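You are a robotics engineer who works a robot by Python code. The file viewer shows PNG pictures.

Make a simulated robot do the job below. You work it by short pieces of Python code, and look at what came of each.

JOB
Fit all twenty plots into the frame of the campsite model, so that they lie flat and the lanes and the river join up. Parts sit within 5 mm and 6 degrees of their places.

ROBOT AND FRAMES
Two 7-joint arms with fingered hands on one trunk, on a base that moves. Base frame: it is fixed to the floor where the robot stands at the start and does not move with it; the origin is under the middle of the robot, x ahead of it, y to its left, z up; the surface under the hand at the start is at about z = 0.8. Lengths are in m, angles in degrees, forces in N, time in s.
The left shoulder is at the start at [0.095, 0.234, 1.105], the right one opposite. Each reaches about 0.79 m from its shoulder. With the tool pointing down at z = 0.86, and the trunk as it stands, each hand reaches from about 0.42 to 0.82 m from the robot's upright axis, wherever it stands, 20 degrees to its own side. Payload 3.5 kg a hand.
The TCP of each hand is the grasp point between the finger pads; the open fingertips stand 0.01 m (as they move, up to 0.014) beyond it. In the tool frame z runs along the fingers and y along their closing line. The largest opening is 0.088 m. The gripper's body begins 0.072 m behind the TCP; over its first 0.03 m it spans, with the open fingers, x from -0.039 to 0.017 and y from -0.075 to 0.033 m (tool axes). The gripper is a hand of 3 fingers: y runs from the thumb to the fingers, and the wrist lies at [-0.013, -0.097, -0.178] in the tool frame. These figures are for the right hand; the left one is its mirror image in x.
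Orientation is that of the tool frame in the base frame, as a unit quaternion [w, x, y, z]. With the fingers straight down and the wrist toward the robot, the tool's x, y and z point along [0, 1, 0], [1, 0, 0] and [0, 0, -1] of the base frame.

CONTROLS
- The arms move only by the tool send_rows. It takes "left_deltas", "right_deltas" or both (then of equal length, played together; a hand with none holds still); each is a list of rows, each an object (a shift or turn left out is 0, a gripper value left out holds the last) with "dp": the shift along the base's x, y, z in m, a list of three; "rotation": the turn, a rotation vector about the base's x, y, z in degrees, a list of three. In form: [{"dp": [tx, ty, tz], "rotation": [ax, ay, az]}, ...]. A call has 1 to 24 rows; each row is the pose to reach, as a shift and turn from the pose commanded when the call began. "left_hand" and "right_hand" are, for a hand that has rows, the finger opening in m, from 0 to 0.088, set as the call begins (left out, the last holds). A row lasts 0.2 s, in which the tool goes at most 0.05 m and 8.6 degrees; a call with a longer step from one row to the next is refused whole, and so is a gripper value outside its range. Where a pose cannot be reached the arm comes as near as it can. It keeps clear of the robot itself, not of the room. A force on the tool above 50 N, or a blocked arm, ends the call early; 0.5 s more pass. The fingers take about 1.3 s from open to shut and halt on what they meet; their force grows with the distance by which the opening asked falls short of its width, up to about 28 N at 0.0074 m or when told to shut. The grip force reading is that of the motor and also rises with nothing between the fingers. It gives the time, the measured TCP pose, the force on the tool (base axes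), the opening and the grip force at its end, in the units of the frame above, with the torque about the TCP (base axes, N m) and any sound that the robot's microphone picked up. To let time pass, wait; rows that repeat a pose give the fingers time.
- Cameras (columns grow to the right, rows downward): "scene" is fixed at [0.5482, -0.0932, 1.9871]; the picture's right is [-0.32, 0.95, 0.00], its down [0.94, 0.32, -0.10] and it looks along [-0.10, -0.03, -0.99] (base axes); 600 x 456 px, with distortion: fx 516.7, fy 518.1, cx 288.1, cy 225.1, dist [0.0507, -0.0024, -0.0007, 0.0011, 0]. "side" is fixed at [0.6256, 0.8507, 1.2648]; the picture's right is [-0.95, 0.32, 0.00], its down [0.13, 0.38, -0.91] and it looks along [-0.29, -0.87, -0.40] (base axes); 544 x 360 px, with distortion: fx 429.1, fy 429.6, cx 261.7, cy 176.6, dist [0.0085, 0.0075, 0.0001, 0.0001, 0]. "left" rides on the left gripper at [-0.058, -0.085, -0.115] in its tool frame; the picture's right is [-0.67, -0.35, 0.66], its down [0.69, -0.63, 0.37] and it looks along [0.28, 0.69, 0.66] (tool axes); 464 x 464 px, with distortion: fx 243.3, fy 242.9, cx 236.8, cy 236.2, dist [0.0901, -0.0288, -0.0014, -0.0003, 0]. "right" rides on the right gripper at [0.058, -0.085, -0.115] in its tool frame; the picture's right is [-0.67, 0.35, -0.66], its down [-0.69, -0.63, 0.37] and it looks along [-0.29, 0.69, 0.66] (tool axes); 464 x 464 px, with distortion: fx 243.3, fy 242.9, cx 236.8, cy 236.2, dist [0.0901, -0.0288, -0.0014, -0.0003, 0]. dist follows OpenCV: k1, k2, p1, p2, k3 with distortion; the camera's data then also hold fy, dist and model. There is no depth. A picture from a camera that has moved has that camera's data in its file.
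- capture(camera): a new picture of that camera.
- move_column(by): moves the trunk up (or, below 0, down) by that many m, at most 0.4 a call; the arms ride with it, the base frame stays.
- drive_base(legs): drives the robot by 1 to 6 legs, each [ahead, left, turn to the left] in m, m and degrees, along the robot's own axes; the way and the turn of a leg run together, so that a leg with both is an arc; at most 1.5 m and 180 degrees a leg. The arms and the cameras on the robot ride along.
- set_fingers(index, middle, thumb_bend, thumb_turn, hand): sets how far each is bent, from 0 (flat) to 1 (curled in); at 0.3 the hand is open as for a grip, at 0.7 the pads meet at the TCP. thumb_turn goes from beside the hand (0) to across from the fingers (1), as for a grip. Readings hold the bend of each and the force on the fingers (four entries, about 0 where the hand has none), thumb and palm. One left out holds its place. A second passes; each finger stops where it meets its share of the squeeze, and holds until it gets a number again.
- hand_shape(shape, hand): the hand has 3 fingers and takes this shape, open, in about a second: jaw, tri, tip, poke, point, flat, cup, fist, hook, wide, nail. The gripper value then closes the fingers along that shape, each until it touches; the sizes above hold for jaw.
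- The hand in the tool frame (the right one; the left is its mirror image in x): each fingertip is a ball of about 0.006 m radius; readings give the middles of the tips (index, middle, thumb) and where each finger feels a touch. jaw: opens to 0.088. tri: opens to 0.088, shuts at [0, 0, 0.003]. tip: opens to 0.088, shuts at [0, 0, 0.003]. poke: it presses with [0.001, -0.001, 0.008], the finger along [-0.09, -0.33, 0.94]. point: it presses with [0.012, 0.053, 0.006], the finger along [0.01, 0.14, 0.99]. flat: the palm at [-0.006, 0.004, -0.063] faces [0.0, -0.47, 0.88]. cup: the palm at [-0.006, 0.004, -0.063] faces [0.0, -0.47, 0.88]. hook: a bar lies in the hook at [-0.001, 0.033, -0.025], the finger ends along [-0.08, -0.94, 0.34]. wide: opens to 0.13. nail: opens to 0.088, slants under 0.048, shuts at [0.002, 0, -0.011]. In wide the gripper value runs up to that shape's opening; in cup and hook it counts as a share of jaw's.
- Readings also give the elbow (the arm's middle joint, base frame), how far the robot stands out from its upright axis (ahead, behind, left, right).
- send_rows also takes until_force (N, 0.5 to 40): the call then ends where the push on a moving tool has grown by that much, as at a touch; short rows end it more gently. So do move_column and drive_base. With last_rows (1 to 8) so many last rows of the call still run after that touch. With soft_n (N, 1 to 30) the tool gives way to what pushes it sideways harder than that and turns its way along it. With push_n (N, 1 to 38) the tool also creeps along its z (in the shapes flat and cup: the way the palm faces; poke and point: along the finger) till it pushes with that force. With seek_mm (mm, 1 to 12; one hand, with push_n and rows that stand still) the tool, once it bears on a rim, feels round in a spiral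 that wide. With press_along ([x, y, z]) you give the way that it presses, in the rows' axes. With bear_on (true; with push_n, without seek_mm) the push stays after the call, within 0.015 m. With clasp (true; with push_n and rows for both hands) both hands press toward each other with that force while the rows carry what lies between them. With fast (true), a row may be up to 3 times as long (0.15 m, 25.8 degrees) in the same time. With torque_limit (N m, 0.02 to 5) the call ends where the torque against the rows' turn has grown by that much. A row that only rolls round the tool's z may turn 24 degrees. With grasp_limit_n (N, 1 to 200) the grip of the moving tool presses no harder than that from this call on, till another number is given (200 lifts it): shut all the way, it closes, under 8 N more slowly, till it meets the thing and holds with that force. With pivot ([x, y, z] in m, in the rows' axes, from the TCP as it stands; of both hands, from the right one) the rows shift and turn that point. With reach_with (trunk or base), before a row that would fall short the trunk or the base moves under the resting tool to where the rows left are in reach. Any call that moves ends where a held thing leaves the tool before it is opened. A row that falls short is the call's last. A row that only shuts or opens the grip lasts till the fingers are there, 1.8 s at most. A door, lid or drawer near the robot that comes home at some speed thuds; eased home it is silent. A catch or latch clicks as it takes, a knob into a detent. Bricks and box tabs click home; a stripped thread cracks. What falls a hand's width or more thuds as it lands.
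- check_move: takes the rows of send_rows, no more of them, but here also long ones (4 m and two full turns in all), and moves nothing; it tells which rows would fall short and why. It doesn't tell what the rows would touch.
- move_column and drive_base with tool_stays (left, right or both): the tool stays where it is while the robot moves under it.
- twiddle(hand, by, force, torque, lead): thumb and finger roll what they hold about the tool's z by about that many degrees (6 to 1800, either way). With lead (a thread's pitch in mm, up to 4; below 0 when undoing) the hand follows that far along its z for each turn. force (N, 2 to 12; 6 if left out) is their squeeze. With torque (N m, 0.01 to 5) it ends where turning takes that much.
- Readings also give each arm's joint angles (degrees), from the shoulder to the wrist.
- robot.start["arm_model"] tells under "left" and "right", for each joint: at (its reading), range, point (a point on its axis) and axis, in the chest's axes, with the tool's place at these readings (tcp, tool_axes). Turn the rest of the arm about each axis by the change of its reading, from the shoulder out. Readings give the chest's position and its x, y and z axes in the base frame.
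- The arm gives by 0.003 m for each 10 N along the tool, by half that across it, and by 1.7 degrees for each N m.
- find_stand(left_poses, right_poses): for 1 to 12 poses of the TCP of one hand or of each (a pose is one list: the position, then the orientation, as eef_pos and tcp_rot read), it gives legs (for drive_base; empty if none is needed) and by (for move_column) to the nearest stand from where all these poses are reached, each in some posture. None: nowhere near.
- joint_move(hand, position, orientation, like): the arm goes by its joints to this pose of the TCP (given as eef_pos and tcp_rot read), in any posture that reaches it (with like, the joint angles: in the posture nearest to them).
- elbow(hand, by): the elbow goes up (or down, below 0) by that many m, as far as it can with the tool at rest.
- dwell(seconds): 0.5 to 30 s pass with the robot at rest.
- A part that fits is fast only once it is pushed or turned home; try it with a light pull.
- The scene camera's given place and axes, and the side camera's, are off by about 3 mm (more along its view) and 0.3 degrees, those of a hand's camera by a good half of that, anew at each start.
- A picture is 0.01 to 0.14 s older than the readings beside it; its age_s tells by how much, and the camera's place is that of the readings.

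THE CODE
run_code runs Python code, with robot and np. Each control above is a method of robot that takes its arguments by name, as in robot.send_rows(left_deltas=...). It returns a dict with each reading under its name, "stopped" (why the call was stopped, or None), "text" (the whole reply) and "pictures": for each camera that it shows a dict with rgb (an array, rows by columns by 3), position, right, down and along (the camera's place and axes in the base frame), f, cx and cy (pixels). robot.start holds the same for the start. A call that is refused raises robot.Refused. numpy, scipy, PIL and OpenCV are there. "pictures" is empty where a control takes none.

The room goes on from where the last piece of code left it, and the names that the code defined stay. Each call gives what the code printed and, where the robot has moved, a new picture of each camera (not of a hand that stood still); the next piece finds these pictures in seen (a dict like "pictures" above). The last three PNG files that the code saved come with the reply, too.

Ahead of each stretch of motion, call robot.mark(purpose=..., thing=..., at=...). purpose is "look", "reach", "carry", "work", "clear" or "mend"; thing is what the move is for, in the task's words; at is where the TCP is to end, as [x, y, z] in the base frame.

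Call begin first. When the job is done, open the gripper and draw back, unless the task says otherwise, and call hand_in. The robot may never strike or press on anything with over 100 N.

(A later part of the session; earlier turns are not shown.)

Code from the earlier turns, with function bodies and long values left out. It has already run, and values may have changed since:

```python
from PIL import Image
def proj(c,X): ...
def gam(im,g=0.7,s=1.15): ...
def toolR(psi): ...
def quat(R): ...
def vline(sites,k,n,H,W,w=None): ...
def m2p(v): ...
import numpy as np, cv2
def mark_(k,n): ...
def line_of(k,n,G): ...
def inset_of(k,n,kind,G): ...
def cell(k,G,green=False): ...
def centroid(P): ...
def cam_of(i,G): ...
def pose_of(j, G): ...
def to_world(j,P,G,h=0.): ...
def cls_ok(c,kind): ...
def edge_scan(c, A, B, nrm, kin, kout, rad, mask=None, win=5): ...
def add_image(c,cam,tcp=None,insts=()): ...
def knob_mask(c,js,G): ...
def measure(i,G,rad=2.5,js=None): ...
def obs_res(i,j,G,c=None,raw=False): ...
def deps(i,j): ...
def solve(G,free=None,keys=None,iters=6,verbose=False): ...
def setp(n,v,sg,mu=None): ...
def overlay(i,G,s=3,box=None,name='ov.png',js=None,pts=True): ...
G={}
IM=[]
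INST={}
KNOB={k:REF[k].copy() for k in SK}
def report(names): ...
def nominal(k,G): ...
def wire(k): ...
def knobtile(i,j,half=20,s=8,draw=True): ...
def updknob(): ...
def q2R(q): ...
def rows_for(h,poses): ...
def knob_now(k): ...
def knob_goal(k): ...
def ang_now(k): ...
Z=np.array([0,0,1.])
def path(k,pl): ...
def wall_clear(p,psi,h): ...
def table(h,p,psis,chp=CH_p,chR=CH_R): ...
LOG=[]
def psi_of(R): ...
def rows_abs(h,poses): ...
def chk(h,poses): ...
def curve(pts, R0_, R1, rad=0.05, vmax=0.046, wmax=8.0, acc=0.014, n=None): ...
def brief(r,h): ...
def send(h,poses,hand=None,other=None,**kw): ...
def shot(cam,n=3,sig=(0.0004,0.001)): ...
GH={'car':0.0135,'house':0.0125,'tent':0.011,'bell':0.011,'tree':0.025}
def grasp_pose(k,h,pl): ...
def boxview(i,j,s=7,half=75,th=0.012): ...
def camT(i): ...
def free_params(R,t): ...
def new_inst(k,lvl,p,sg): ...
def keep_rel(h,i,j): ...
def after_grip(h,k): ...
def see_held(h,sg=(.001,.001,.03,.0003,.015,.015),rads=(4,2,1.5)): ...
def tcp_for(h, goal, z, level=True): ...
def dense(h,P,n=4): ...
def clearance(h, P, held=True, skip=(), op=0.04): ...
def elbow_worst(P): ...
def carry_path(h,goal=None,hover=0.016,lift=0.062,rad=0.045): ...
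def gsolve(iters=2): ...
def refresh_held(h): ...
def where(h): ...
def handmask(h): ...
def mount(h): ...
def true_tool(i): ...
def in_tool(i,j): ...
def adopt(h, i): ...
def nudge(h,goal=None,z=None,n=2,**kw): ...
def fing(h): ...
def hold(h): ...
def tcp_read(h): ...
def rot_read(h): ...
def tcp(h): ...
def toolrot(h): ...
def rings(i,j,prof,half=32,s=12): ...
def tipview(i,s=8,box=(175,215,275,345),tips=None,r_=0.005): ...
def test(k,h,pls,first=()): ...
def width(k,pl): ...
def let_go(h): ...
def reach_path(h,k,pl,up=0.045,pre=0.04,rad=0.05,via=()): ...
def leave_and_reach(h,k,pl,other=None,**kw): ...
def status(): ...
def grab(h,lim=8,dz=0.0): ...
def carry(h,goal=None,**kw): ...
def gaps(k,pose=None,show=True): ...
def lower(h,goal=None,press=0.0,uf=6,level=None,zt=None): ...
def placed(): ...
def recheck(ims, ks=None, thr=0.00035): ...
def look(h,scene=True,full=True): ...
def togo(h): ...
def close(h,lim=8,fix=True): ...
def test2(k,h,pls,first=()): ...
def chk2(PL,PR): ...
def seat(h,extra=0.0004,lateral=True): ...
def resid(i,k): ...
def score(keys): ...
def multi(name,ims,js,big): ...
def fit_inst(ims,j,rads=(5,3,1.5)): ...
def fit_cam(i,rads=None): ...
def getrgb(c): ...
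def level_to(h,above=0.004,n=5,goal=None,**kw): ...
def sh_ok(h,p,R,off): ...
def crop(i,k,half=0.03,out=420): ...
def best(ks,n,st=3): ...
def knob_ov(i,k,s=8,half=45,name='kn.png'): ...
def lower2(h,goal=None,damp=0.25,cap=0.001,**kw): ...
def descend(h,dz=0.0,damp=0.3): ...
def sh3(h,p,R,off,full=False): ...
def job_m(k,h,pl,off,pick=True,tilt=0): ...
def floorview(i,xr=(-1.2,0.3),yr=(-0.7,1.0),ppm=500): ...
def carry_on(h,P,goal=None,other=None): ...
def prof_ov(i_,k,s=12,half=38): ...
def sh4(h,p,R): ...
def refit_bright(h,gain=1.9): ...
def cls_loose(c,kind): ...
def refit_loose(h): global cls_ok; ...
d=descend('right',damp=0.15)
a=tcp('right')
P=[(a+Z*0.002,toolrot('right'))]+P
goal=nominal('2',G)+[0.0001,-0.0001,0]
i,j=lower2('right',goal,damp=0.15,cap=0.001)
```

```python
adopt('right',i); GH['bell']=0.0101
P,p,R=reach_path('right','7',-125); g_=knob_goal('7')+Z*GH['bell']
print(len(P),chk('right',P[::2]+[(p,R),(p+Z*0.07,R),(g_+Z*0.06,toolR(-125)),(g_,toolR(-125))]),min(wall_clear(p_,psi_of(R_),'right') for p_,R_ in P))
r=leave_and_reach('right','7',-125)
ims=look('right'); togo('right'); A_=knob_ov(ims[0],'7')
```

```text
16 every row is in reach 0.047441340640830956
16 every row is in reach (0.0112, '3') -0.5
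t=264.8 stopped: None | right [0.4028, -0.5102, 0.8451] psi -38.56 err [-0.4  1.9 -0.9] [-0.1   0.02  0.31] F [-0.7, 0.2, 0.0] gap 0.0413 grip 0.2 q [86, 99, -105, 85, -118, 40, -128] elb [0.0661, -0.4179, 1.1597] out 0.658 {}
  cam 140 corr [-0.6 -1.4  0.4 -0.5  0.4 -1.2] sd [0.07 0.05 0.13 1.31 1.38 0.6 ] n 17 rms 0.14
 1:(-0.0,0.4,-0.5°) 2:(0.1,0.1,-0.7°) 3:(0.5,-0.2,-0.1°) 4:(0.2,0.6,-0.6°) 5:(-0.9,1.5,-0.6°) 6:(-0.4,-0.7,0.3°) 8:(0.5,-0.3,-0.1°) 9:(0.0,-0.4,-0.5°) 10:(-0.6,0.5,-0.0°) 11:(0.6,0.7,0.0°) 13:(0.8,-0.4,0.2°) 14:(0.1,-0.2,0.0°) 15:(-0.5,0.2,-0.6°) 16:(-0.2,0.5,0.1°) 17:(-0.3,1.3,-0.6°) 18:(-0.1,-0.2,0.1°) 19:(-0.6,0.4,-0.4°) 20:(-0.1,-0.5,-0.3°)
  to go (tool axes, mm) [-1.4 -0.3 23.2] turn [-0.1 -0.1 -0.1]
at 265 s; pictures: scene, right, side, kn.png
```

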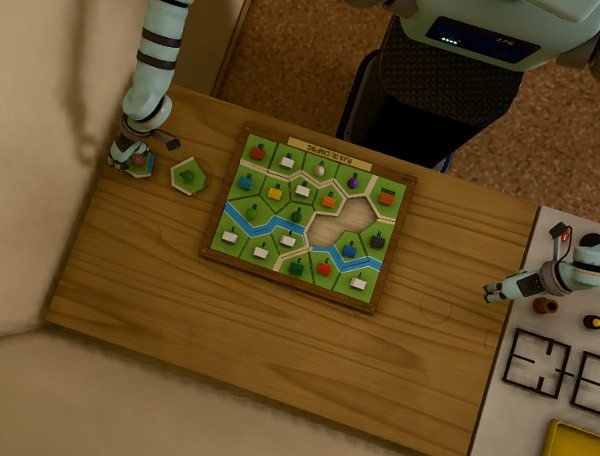

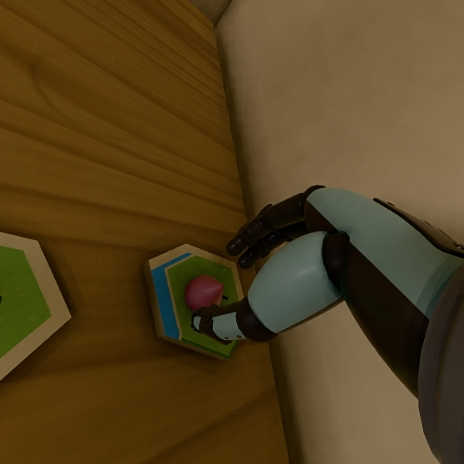

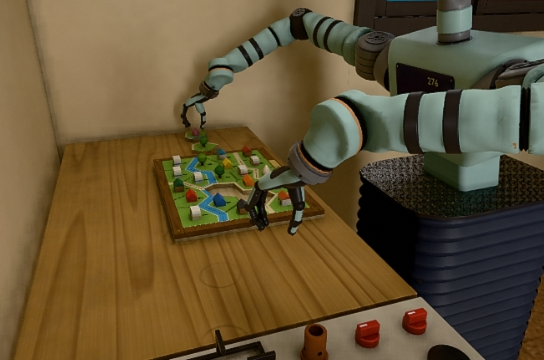

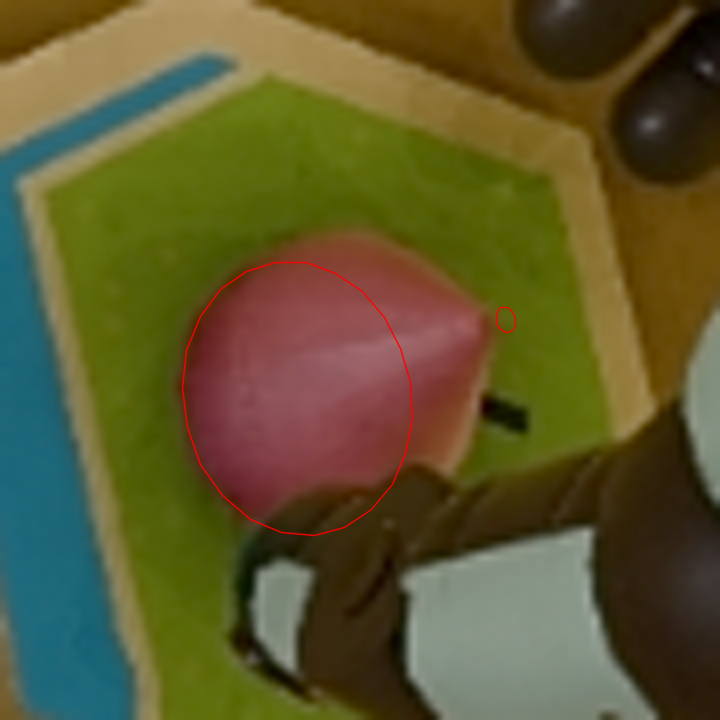

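```python
d=descend('right',damp=0.15)
assert np.abs(d).max()<0.003
i,j=close('right')
overlay(i,G,4,(110,200,300,400),'ov.png')
P=carry_path('right'); print(len(P),chk('right',P+[(P[-1][0]-Z*0.019,P[-1][1])]),clearance('right',P,op=0.024),elbow_worst(P),min(wall_clear(p_,psi_of(R_),'right') for p_,R_ in P))
```

```text
t=266.0 stopped: None | right [0.4007, -0.5111, 0.8234] psi -38.56 err [-1.6  1.8  0.5] [0.   0.12 0.37] F [-0.9, 0.4, -0.3] gap 0.0413 grip 0.0 q [83, 97, -105, 83, -120, 37, -124] elb [0.0725, -0.4184, 1.1517] out 0.659 {}
  cam 142 corr [-1.1  0.6 -0.7 -0.6  0.5  0.2] sd [0.06 0.04 0.12 1.28 1.36 0.59] n 16 rms 0.15
  to go (tool axes, mm) [ 0.7 -0.1 -0. ] turn [-0.2 -0.1 -0.1]
t=267.7 stopped: None | right [0.4014, -0.5107, 0.8227] psi -38.56 err [-0.9  2.2 -0.2] [0.   0.12 0.37] F [-0.4, 0.0, -0.1] gap 0.0192 grip 6.3 q [83, 97, -105, 83, -120, 37, -124] elb [0.074, -0.4178, 1.1529] out 0.654 {}
  fingers [2.4, 2.7, 0.0, 0.0, 5.2, 0.0] [[0.0061, 0.0161, 0.003], [-0.0092, 0.0151, 0.0042], [-0.0001, -0.0166, 0.0025]] [[0.0042, 0.0121, 0.0026], [-0.0074, 0.0111, 0.0039], [0.0004, -0.0118, 0.0014]]
  cam 143 corr [-1.   0.6 -0.6 -0.2 -0.  -0. ] sd [0.16 0.06 0.31 1.47 1.49 1.35] n 6 rms 0.12
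  held 7 moved [ 0.8 -0.6] turn -1.56 dz 0.00 tilt [ 0.3  -0.11] sd [0.07 0.18 5.14 0.22 6.52 6.67] n 7 rms 0.11 knob in tool [-1.7 -0.2 10.2]
17 every row is in reach (0.0122, '8') -0.504 0.04715036615925418
at 268 s; pictures: scene, right, side, ov.png
```

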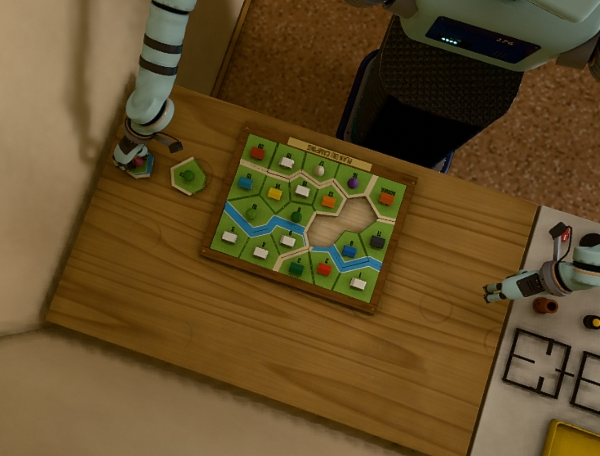

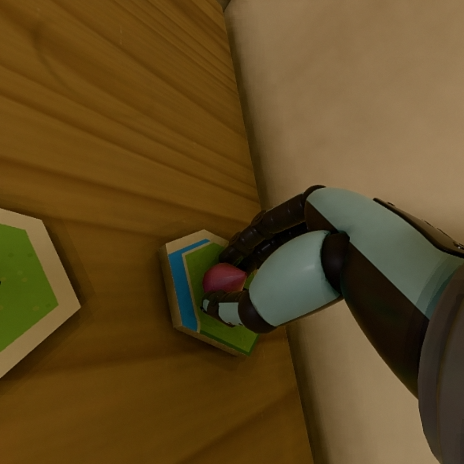

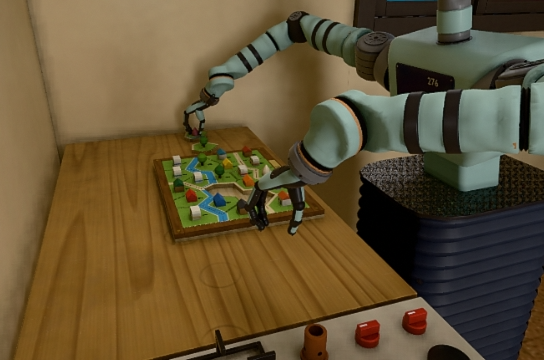

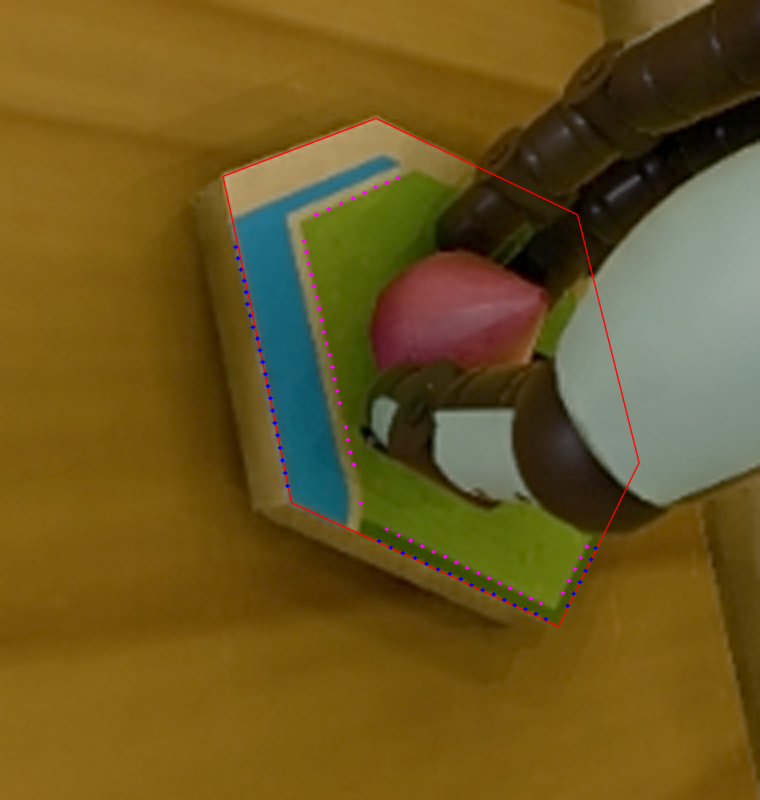

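```python
P=carry_path('right',lift=0.072)
a=tcp('right'); P=[(a+Z*0.002,toolrot('right'))]+P
i,j=carry_on('right',P)
overlay(i,G,2.5,None,'ov.png')
```

```text
18 (0.0139, '13') -0.504 every row is in reach
t=272.2 stopped: None | right [0.422, -0.0557, 0.8504] psi -123.35 err [-1.4  0.9  0.4] [0.07 0.01 0.42] F [0.1, 0.0, -0.1] gap 0.0192 grip 7.8 q [101, 34, -95, 70, -133, 138, -55] elb [0.2792, -0.1732, 1.1163] out 0.35 {}
  fingers [4.0, 3.4, 0.0, 0.0, 7.2, 0.1] [[0.0049, 0.0148, 0.0028], [-0.0095, 0.0142, 0.003], [-0.0001, -0.0166, 0.0025]] [[0.0039, 0.0117, 0.0027], [-0.0084, 0.0108, 0.0031], [0.0, -0.0109, 0.002]]
  cam 144 corr [-0.5 -0.1 -1.1 -1.1  0.7 -1.5] sd [0.03 0.02 0.04 0.26 0.4  0.19] n 60 rms 0.12
  held 7 slip [  0.2   0.  -15.7  -0.2 -12.6 -26.5] sd [ 0.24  0.09  6.16  0.36 11.6   8.3 ] n 7 rms 0.17
  off goal xy [-1.06 -0.71] yaw -0.95 above seat 19.01 tilt [-0.79 -1.55]
 1:(-0.0,0.4,-0.5°) 2:(0.3,0.3,-0.4°) 3:(0.5,-0.3,-0.1°) 4:(0.2,0.5,-0.5°) 5:(-0.8,1.5,-0.5°) 6:(-0.4,-0.7,0.3°) 8:(0.5,-0.3,-0.1°) 9:(0.0,-0.4,-0.5°) 10:(-0.6,0.5,-0.0°) 11:(0.6,0.7,-0.0°) 13:(0.8,-0.4,0.2°) 14:(0.1,-0.2,0.0°) 15:(-0.5,0.2,-0.6°) 16:(-0.2,0.6,0.1°) 17:(-0.3,1.3,-0.6°) 18:(-0.1,-0.2,0.1°) 19:(-0.6,0.4,-0.5°) 20:(-0.1,-0.5,-0.3°)
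  off goal xy [-1.05 -0.68] yaw -0.96 above seat 19.06 tilt [-0.78 -1.55]
  gaps 7 {'6': [0.0, 0.3], '2': [1.4, 1.1], '9': [1.5, 1.3], '8': [1.1, 1.1], '13': [0.1, 0.3]}
[-1.4 -0.3 10.3]
at 272 s; pictures: scene, right, side, ov.png
```

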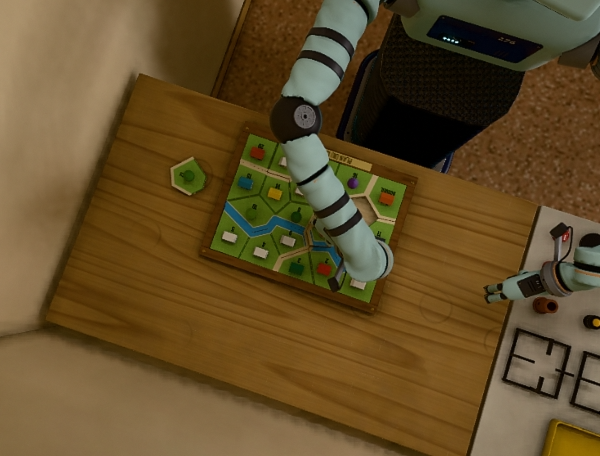

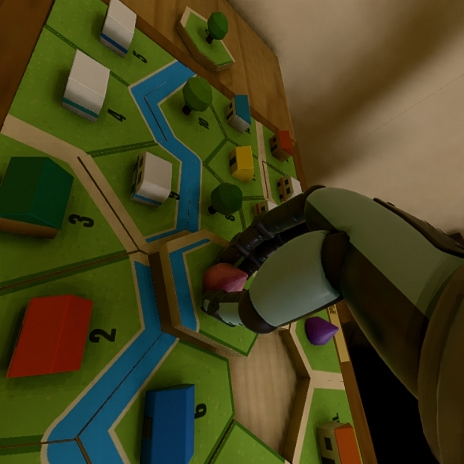

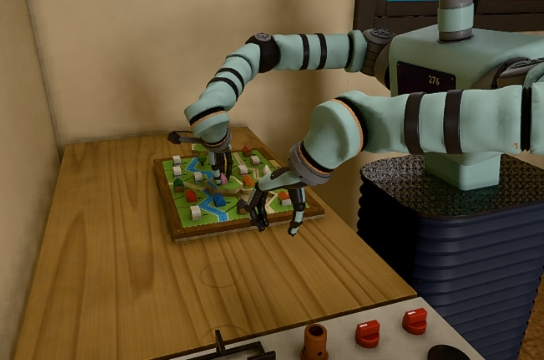

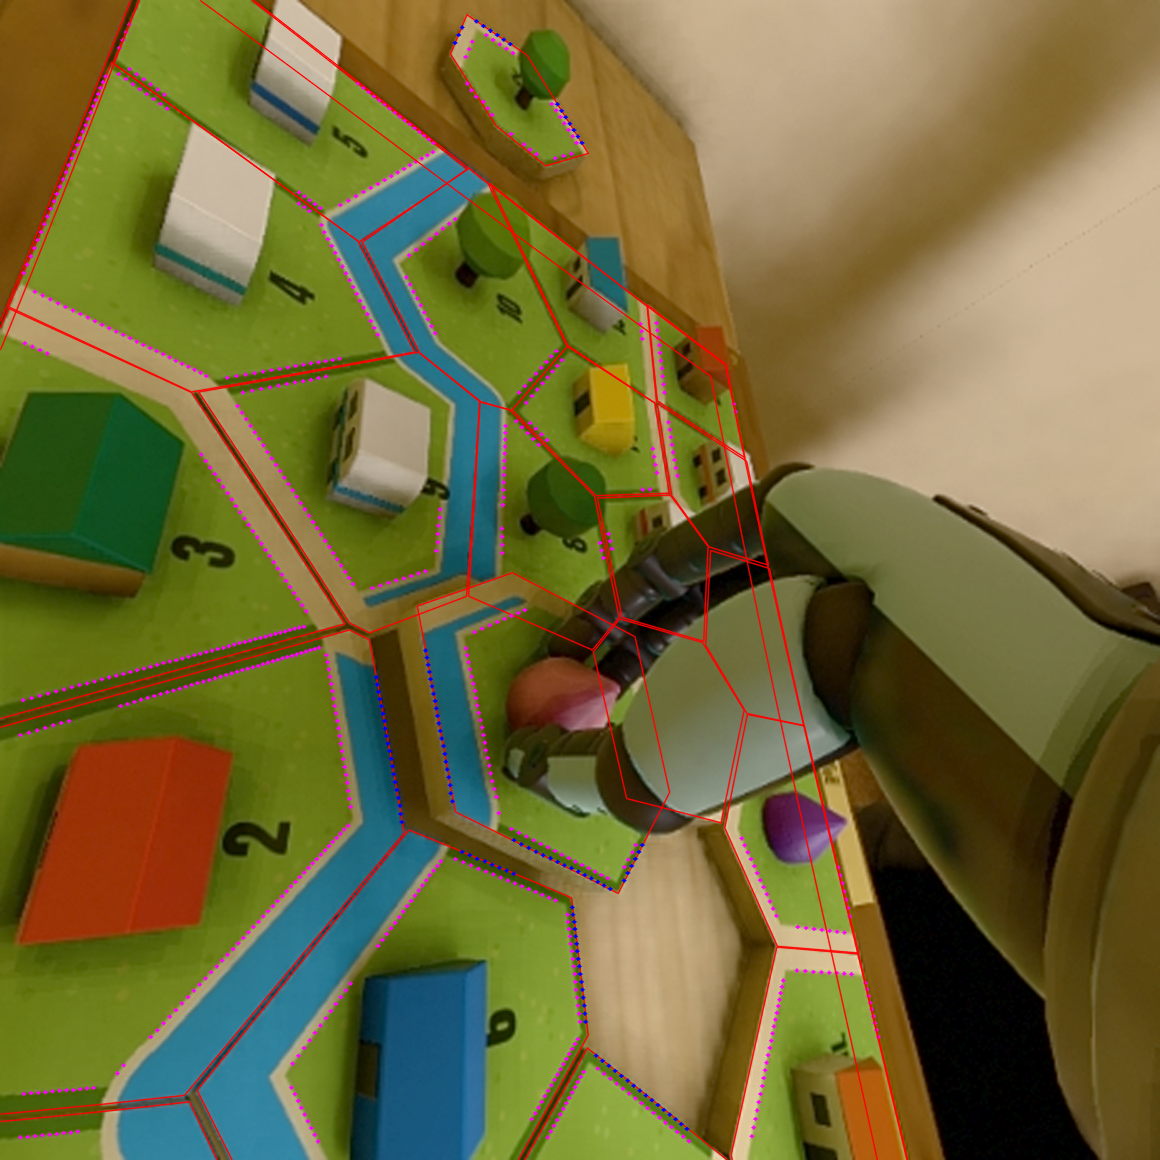

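```python
goal=nominal('7',G)+[0.0003,-0.0004,0]; gaps('7',goal)
i,j=lower2('right',goal,damp=0.15,cap=0.001)
overlay(i,G,5,(130,200,320,400),'ov.png')
```

```text
gaps 7 {'6': [0.3, 0.6], '2': [1.2, 0.9], '9': [1.0, 0.8], '8': [0.8, 0.7], '13': [0.3, 0.5]}
every row is in reach
t=274.0 stopped: None | right [0.4232, -0.0549, 0.8301] psi -122.40 err [-1.6  1.5 -0.1] [-0.24  0.35  0.41] F [0.1, -0.4, 0.3] gap 0.0192 grip 7.5 q [99, 32, -96, 66, -133, 137, -57] elb [0.2795, -0.1673, 1.1034] out 0.343 {}
  fingers [4.1, 3.5, 0.1, 0.1, 7.7, 0.1] [[0.0049, 0.0148, 0.0028], [-0.0095, 0.0142, 0.003], [-0.0001, -0.0166, 0.0025]] [[0.0047, 0.0109, 0.0036], [-0.0083, 0.0108, 0.0028], [-0.0001, -0.0127, 0.0022]]
  cam 145 corr [ 0.5  1.2 -0.5  0.4  0.9 -1.2] sd [0.03 0.02 0.03 0.26 0.35 0.21] n 54 rms 0.14
  held 7 slip [ 0.1  0.1  2.8  0.   7.9 -9.9] sd [ 0.25  0.1   6.75  0.37 11.93  8.05] n 6 rms 0.11
  off goal xy [0.04 0.18] yaw 0.09 above seat 0.08 tilt [ 0.12 -0.42]
  moved 6 [ 0.27  0.48 -0.17]
  gaps 7 {'6': [0.5, 0.6], '2': [1.4, 1.0], '9': [1.7, 1.4], '8': [1.3, 1.2], '13': [0.2, 0.3]}
  knob in tool [-1.4 -0.4 10.3]
at 274 s; pictures: scene, right, side, ov.png
```

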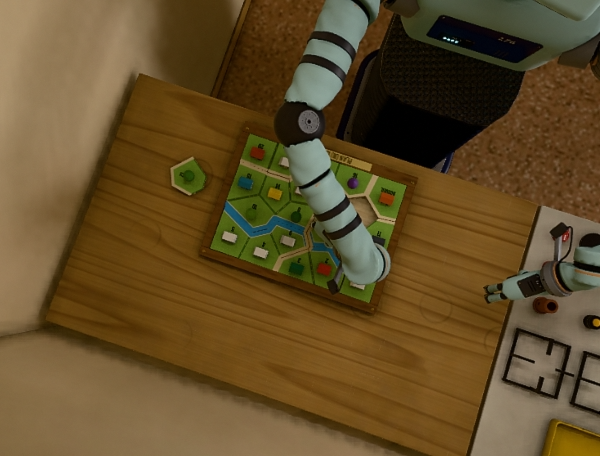

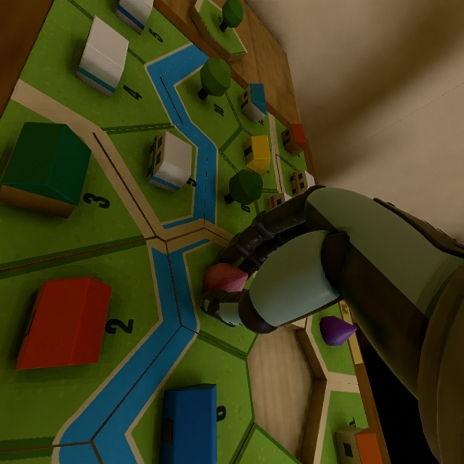

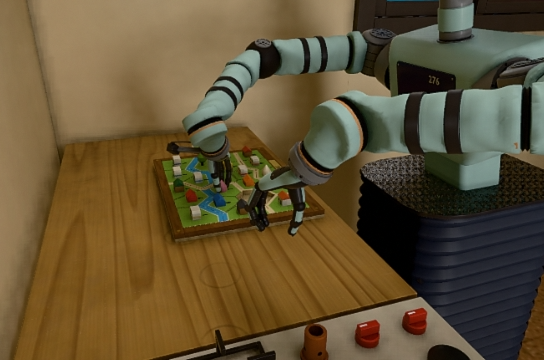

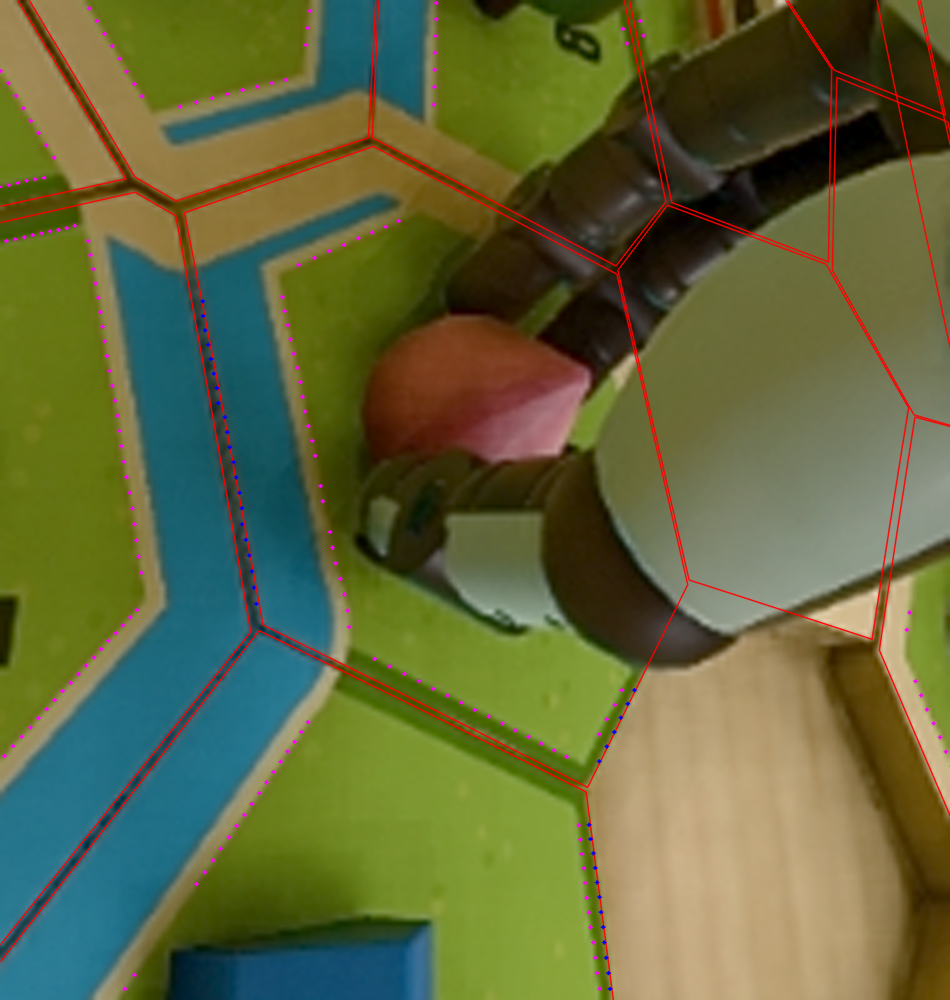

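```python
adopt('right',i)
P,p,R=reach_path('right','12',-112); g_=knob_goal('12')+Z*GH['tree']
print(len(P),chk('right',P[::2]+[(p,R),(p+Z*0.07,R),(g_+Z*0.06,toolR(-112)),(g_,toolR(-112))]))
r=leave_and_reach('right','12',-112)
ims=look('right'); togo('right'); A_=knob_ov(ims[0],'12',half=50,name=None)
def tree_prof(i_,k):
    j_=[x for x in IM[i_]['insts'] if INST[x]['k']==k][0]; c=cam_of(i_,G); C=to_world(j_,KNOB[k],G)[0]; v=C-c['position']; v[2]=0; v/=np.linalg.norm(v); s_=np.cross(v,Z)
    ys=np.arange(-0.02,0.02,0.0001); zs=np.arange(0.045,-0.005,-0.0001); YY,ZZ=np.meshgrid(ys,zs)
    uv=proj(c,C+YY.reshape(-1,1)*s_+ZZ.reshape(-1,1)*Z).reshape(*YY.shape,2).astype(np.float32)
    im=cv2.remap(gam(c['rgb']),uv[...,0],uv[...,1],cv2.INTER_CUBIC)
    for z in(0,0.01,0.02,0.03,0.04): cv2.line(im,(0,int((0.045-z)/0.0001)),(400,int((0.045-z)/0.0001)),(255,0,0),1)
    for y in(-0.01,0,0.01): cv2.line(im,(int((y+0.02)/0.0001),0),(int((y+0.02)/0.0001),500),(255,0,0),1)
    return im
Image.fromarray(np.hstack([tree_prof(137,'12'),tree_prof(145,'12'),tree_prof(105,'12'),tree_prof(105,'10')])).save('pr.png'); Image.fromarray(A_).save('kn.png')
for L in LOG:
    if 23<L['clock']<29 or 37<L['clock']<42: print(L['clock'],L['right_eef_pos'],L['right_finger_gap'],L['right_finger forces'],L['right_fingertips'],L.get('right_touch'))
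```

```text
18 every row is in reach
18 every row is in reach (0.0164, '8') -0.502
t=279.9 stopped: None | right [0.402, -0.3857, 0.8611] psi -23.67 err [1.1 0.8 1.3] [ 0.09 -0.18  0.22] F [-0.7, 0.2, 0.0] gap 0.0391 grip 0.0 q [92, 101, -103, 106, -133, 47, -122] elb [0.0548, -0.4176, 1.1769] out 0.589 {}
  cam 146 corr [-0.2  0.2  0.1  0.1  0.4  0.5] sd [0.07 0.08 0.12 1.24 0.97 0.68] n 17 rms 0.11
 1:(-0.0,0.4,-0.5°) 2:(0.3,0.3,-0.4°) 3:(0.5,-0.3,-0.1°) 4:(0.2,0.5,-0.4°) 5:(-0.8,1.4,-0.5°) 6:(-0.1,-0.1,0.1°) 7:(-0.0,0.1,-0.1°) 8:(0.5,-0.3,-0.1°) 9:(0.0,-0.4,-0.5°) 10:(-0.6,0.4,-0.1°) 11:(0.6,0.7,-0.0°) 13:(0.8,-0.4,0.3°) 14:(0.1,-0.2,-0.0°) 15:(-0.5,0.2,-0.6°) 16:(-0.2,0.6,0.1°) 17:(-0.3,1.3,-0.6°) 18:(-0.1,-0.2,0.1°) 19:(-0.6,0.4,-0.5°) 20:(-0.1,-0.5,-0.3°)
  to go (tool axes, mm) [-1.  -2.  23.3] turn [-0.4 -0.2  0.2]
23.9 [0.6551, -0.5162, 0.8369] 0.0189 [4.9, 2.3, 0.0, 0.0, 7.3, 0.0] [[0.0063, 0.0168, 0.0036], [-0.0093, 0.013, 0.0032], [-0.0003, -0.0158, 0.0025]] [[0.0036, 0.0129, 0.0029], [-0.006, 0.0092, 0.0025], [0.0004, -0.0118, 0.0017]]
28.3 [0.4088, -0.127, 0.8622] 0.0182 [5.5, 2.0, 0.0, 0.0, 7.3, 0.0] [[0.0052, 0.0155, 0.0027], [-0.0093, 0.013, 0.0032], [-0.0003, -0.0158, 0.0025]] [[0.004, 0.0116, 0.0037], [-0.0058, 0.01, 0.0028], [0.0003, -0.0113, 0.0015]]
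37.3 [0.6496, -0.3859, 0.838] 0.0161 [5.3, 1.0, 0.0, 0.0, 6.3, 0.0] [[0.0058, 0.0144, 0.0039], [-0.0095, 0.0137, 0.0028], [0.0001, -0.0177, 0.0029]] [[0.0037, 0.0112, 0.0041], [-0.0068, 0.01, 0.0025], [-0.0009, -0.013, 0.0038]]
40.0 [0.4354, -0.2231, 0.8638] 0.0159 [6.7, 2.1, 0.0, 0.0, 8.2, 0.1] [[0.0058, 0.0144, 0.0039], [-0.0108, 0.0133, 0.0029], [-0.0002, -0.0164, 0.0036]] [[0.0034, 0.0113, 0.0035], [-0.0077, 0.0086, 0.0033], [-0.0001, -0.0133, 0.0022]]
41.4 [0.4364, -0.2244, 0.8459] 0.0159 [6.6, 2.2, 0.0, 0.0, 8.3, 0.0] [[0.0058, 0.0144, 0.0039], [-0.0108, 0.0133, 0.0029], [-0.0002, -0.0164, 0.0036]] [[0.0044, 0.0101, 0.004], [-0.0085, 0.0094, 0.0034], [-0.0021, -0.0131, 0.0035]]
at 280 s; pictures: scene, right, side, pr.png, kn.png
```

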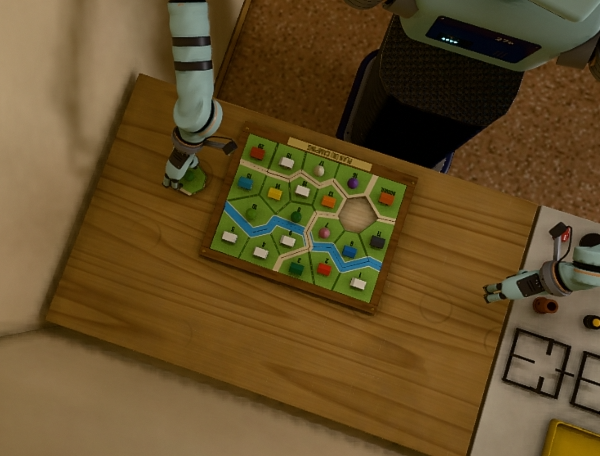

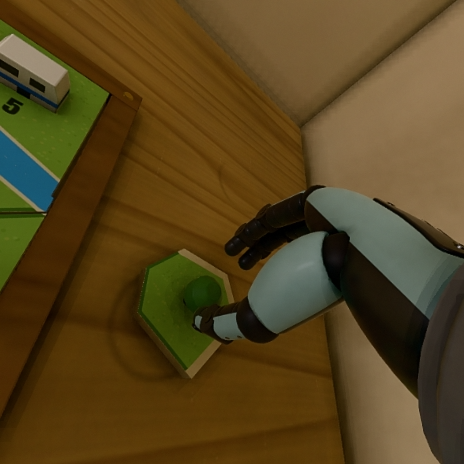

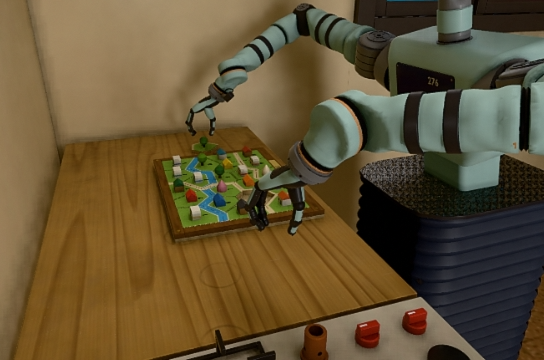

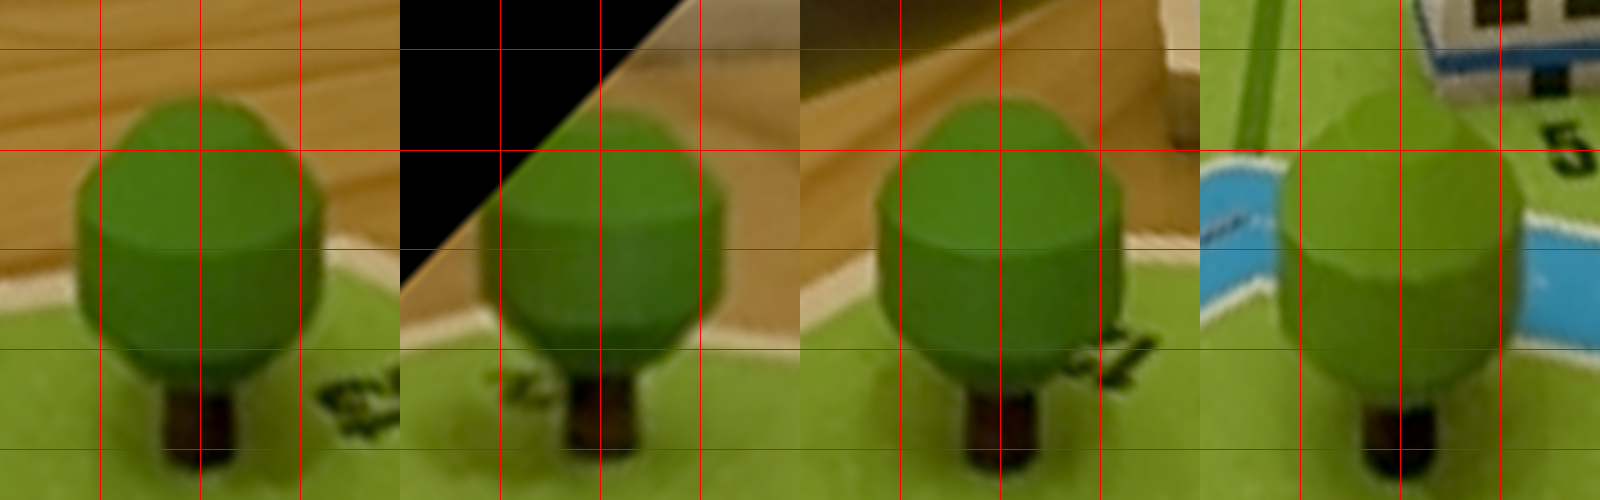

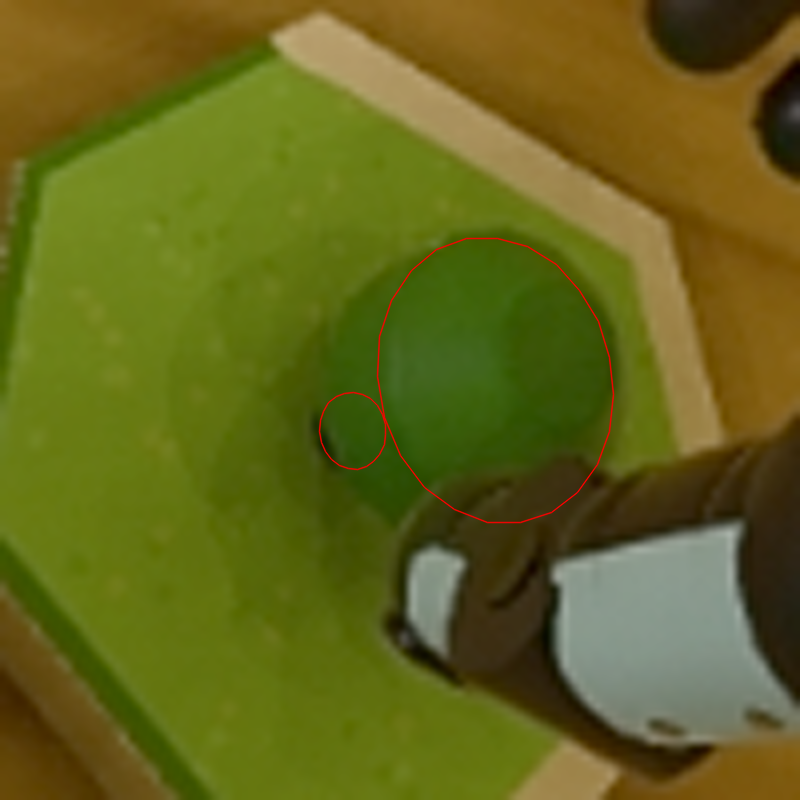

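```python
GH['tree']=0.0222
d=descend('right',damp=0.15)
assert np.abs(d).max()<0.003
i,j=close('right')
overlay(i,G,4,(110,200,300,410),'ov.png')
P=carry_path('right'); print(len(P),chk('right',P+[(P[-1][0]-Z*0.019,P[-1][1])]),clearance('right',P,op=0.024),elbow_worst(P))
```

```text
t=281.2 stopped: None | right [0.3989, -0.3848, 0.8336] psi -23.26 err [-0.1  1.8 -1.1] [-0.06 -0.06  0.46] F [0.7, 0.2, 0.0] gap 0.0391 grip 0.0 q [88, 99, -104, 106, -138, 44, -116] elb [0.0645, -0.417, 1.163] out 0.588 {}
  cam 148 corr [ 0.5  0.5  0.1  0.2  1.5 -0.7] sd [0.07 0.05 0.1  1.19 0.86 0.68] n 17 rms 0.12
  to go (tool axes, mm) [0.6 0.4 0.2] turn [ 0.1 -0.  -0.3]
t=282.7 stopped: None | right [0.399, -0.3848, 0.8334] psi -23.26 err [-0.   1.8 -1.3] [-0.06 -0.06  0.46] F [0.4, 0.5, -0.8] gap 0.0195 grip 7.7 q [88, 99, -104, 106, -138, 44, -116] elb [0.0645, -0.417, 1.163] out 0.588 {}
  fingers [4.5, 4.0, 0.1, 0.0, 7.2, 0.0] [[0.0048, 0.0149, 0.0027], [-0.0091, 0.0148, 0.0025], [-0.0004, -0.0155, 0.0012]] [[0.0029, 0.0112, 0.0028], [-0.007, 0.0102, 0.003], [-0.0006, -0.0115, 0.002]]
  cam 149 corr [ 0.8  0.5 -0.4 -0.3  0.2  0.1] sd [0.22 0.07 0.35 1.46 1.36 1.08] n 7 rms 0.14
  held 12 moved [ 0.5 -0. ] turn -0.14 dz 0.02 tilt [ 0.49 -0.07] sd [0.11 0.13 4.88 0.18 6.31 4.42] n 8 rms 0.07 knob in tool [-1.3 -0.4 21.6]
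17 every row is in reach (0.0164, '16') -0.506
at 283 s; pictures: scene, right, side, ov.png
```

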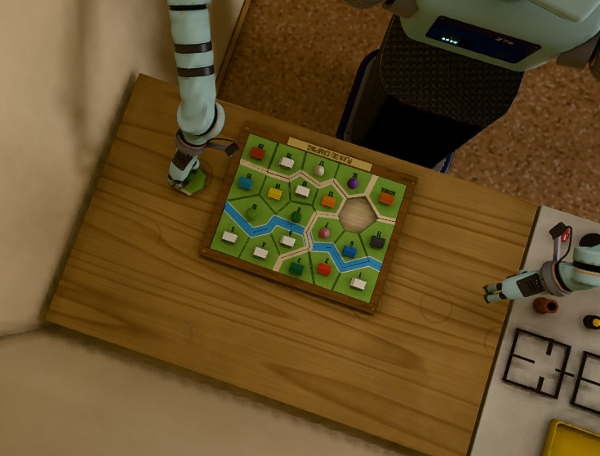

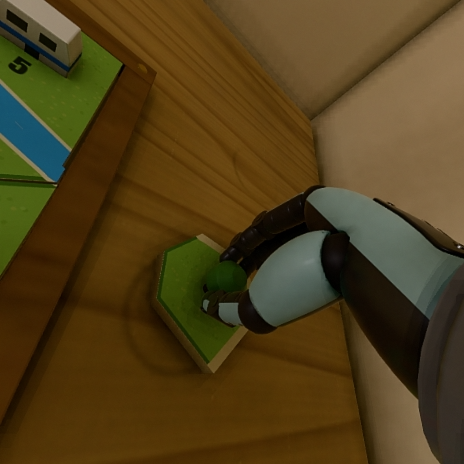

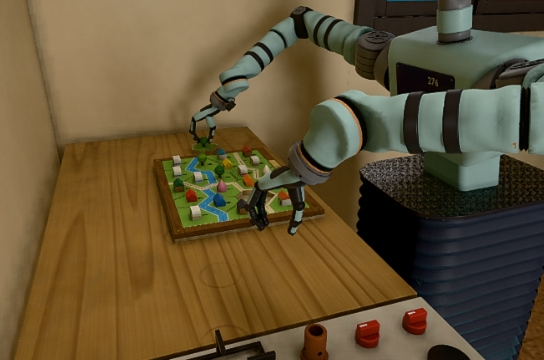

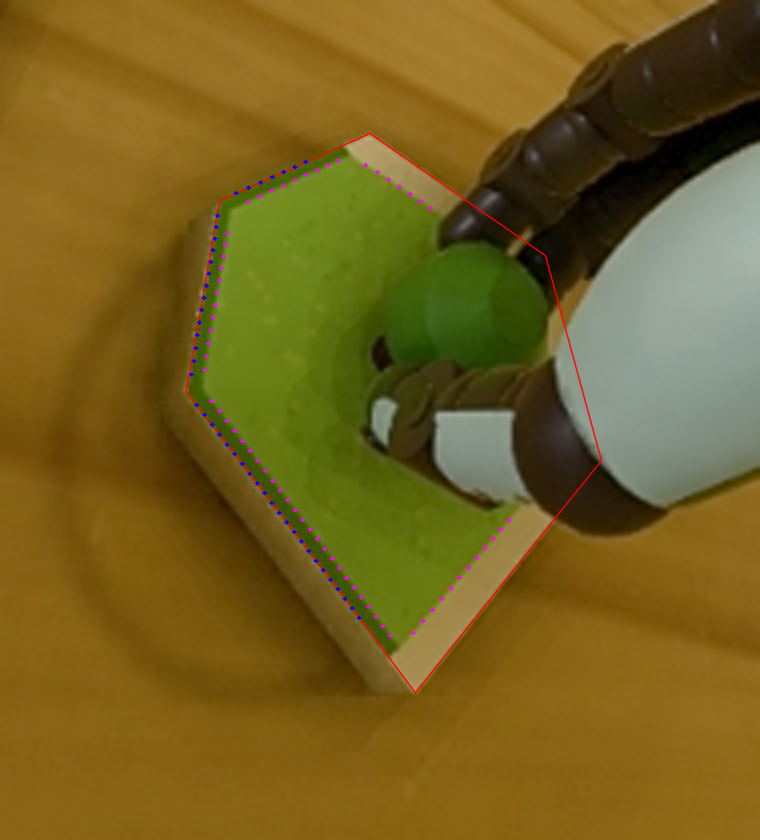

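```python
P=carry_path('right',lift=0.068)
a=tcp('right'); P=[(a+Z*0.002,toolrot('right'))]+P
i,j=carry_on('right',P)
overlay(i,G,2.5,None,'ov.png')
```

```text
18 (0.0165, '16') -0.506 every row is in reach
t=287.5 stopped: None | right [0.3626, 0.003, 0.8612] psi -111.56 err [-0.9  1.2 -0.6] [0.09 0.21 0.38] F [0.2, -0.6, -0.9] gap 0.02 grip 7.9 q [104, 31, -94, 86, -131, 137, -47] elb [0.2812, -0.1554, 1.1327] out 0.323 {}
  fingers [4.2, 3.8, 0.1, 0.1, 7.1, 0.0] [[0.0048, 0.0149, 0.0027], [-0.0091, 0.0148, 0.0025], [-0.0004, -0.0155, 0.0012]] [[0.0043, 0.0121, 0.0026], [-0.0066, 0.0123, 0.0028], [-0.0013, -0.0113, 0.002]]
  cam 150 corr [-0.4  0.6  0.5  0.8  0.3 -1.1] sd [0.03 0.04 0.06 0.34 0.47 0.22] n 59 rms 0.12
  held 12 slip [  0.6  -0.4  46.9  -0.2  -1.4 -33.6] sd [0.18 0.14 5.48 0.25 5.65 7.87] n 8 rms 0.12
  off goal xy [-0.96  0.13] yaw 2.66 above seat 19.06 tilt [ 0.07 -2.27]
 1:(0.0,0.4,-0.5°) 2:(0.3,0.3,-0.4°) 3:(0.5,-0.3,-0.1°) 4:(0.2,0.5,-0.4°) 5:(-0.7,1.4,-0.4°) 6:(-0.0,-0.2,0.1°) 7:(-0.1,0.1,0.1°) 8:(0.5,-0.3,-0.1°) 9:(0.0,-0.4,-0.5°) 10:(-0.6,0.4,-0.2°) 11:(0.6,0.8,-0.0°) 13:(0.8,-0.4,0.3°) 14:(0.1,-0.2,-0.0°) 15:(-0.5,0.2,-0.6°) 16:(-0.2,0.6,0.1°) 17:(-0.3,1.3,-0.6°) 18:(-0.1,-0.2,0.1°) 19:(-0.7,0.4,-0.2°) 20:(-0.1,-0.6,-0.3°)
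  off goal xy [-1.    0.11] yaw 2.65 above seat 19.03 tilt [ 0.08 -2.22]
  gaps 12 {'11': [1.9, 1.8], '6': [0.8, 0.9], '7': [0.8, 0.8], '13': [1.1, 1.3], '16': [0.8, 0.9], 'A': [0.9, 1.0]}
[-0.8 -0.4 21.6]
at 288 s; pictures: scene, right, side, ov.png
```

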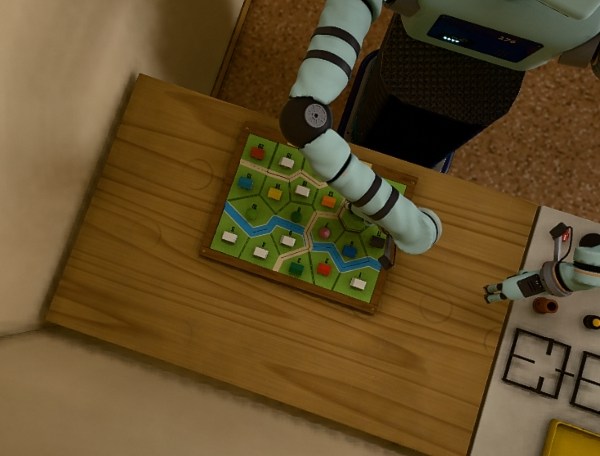

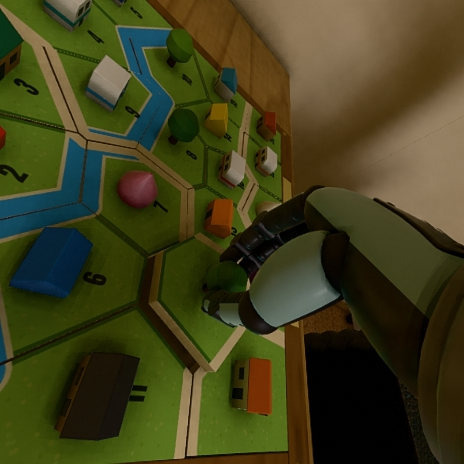

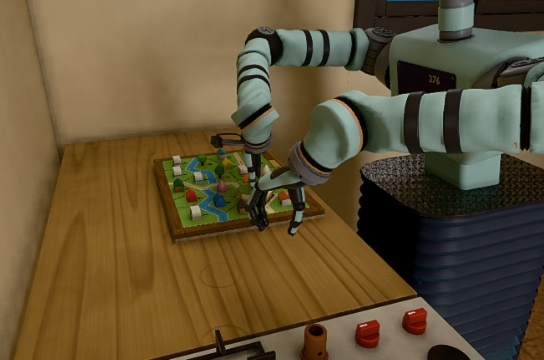

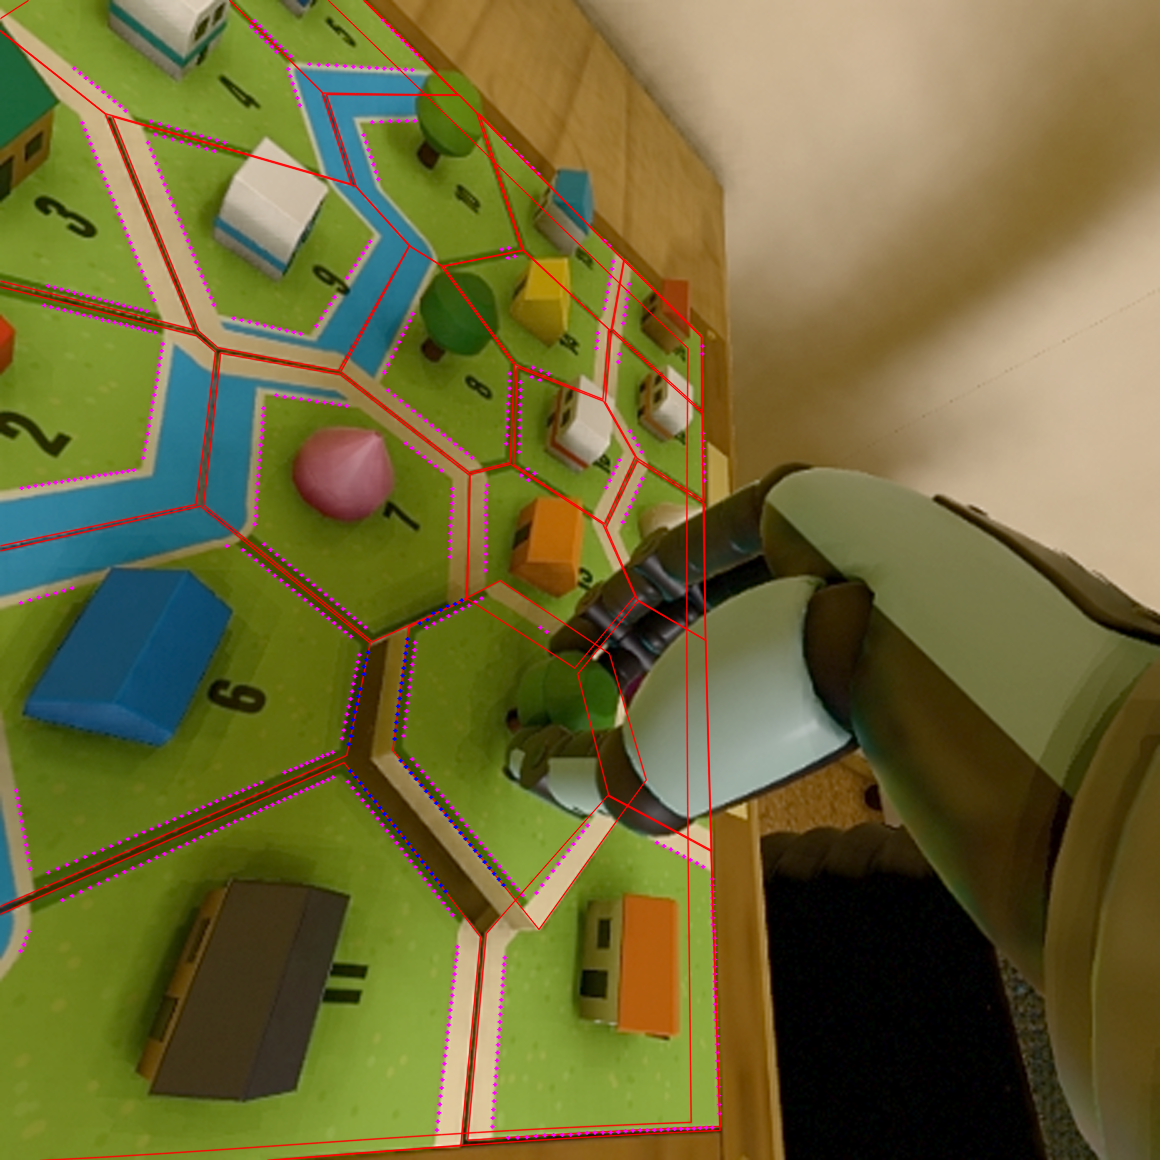

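```python
goal=nominal('12',G)+[0.0001,0.0002,0]
i,j=lower2('right',goal,damp=0.1,cap=0.001)
overlay(i,G,5,(120,200,320,410),'ov.png')
```

```text
every row is in reach
t=289.3 stopped: None | right [0.3645, 0.004, 0.8427] psi -114.22 err [-0.9  2.4  0.7] [-0.09 -0.1   0.36] F [0.9, -0.6, 1.6] gap 0.0172 grip 7.7 q [102, 30, -95, 81, -130, 137, -47] elb [0.2812, -0.1476, 1.1183] out 0.319 {}
  fingers [3.3, 2.9, 0.0, 0.0, 6.5, 0.1] [[0.0063, 0.0149, 0.003], [-0.0097, 0.0152, 0.0044], [-0.0004, -0.0155, 0.0012]] [[0.0048, 0.0131, 0.0027], [-0.008, 0.0117, 0.0041], [-0.0008, -0.0119, 0.0029]]
  cam 151 corr [-0.1  0.8  0.3  1.7 -0.4 -1.2] sd [0.03 0.03 0.04 0.34 0.43 0.22] n 47 rms 0.08
  held 12 slip [ -0.2  -0.  -11.3  -0.1   3.2  -5.6] sd [0.2  0.14 5.42 0.24 4.71 7.95] n 8 rms 0.09
  off goal xy [-0.09 -0.18] yaw -0.74 above seat 0.19 tilt [-0.03 -0.52]
  gaps 12 {'11': [1.6, 2.3], '6': [0.8, 1.2], '7': [0.5, 1.0], '13': [0.6, 1.4], '16': [0.5, 1.1], 'A': [0.6, 1.4]}
  knob in tool [-0.9 -0.3 21.7]
at 289 s; pictures: scene, right, side, ov.png
```

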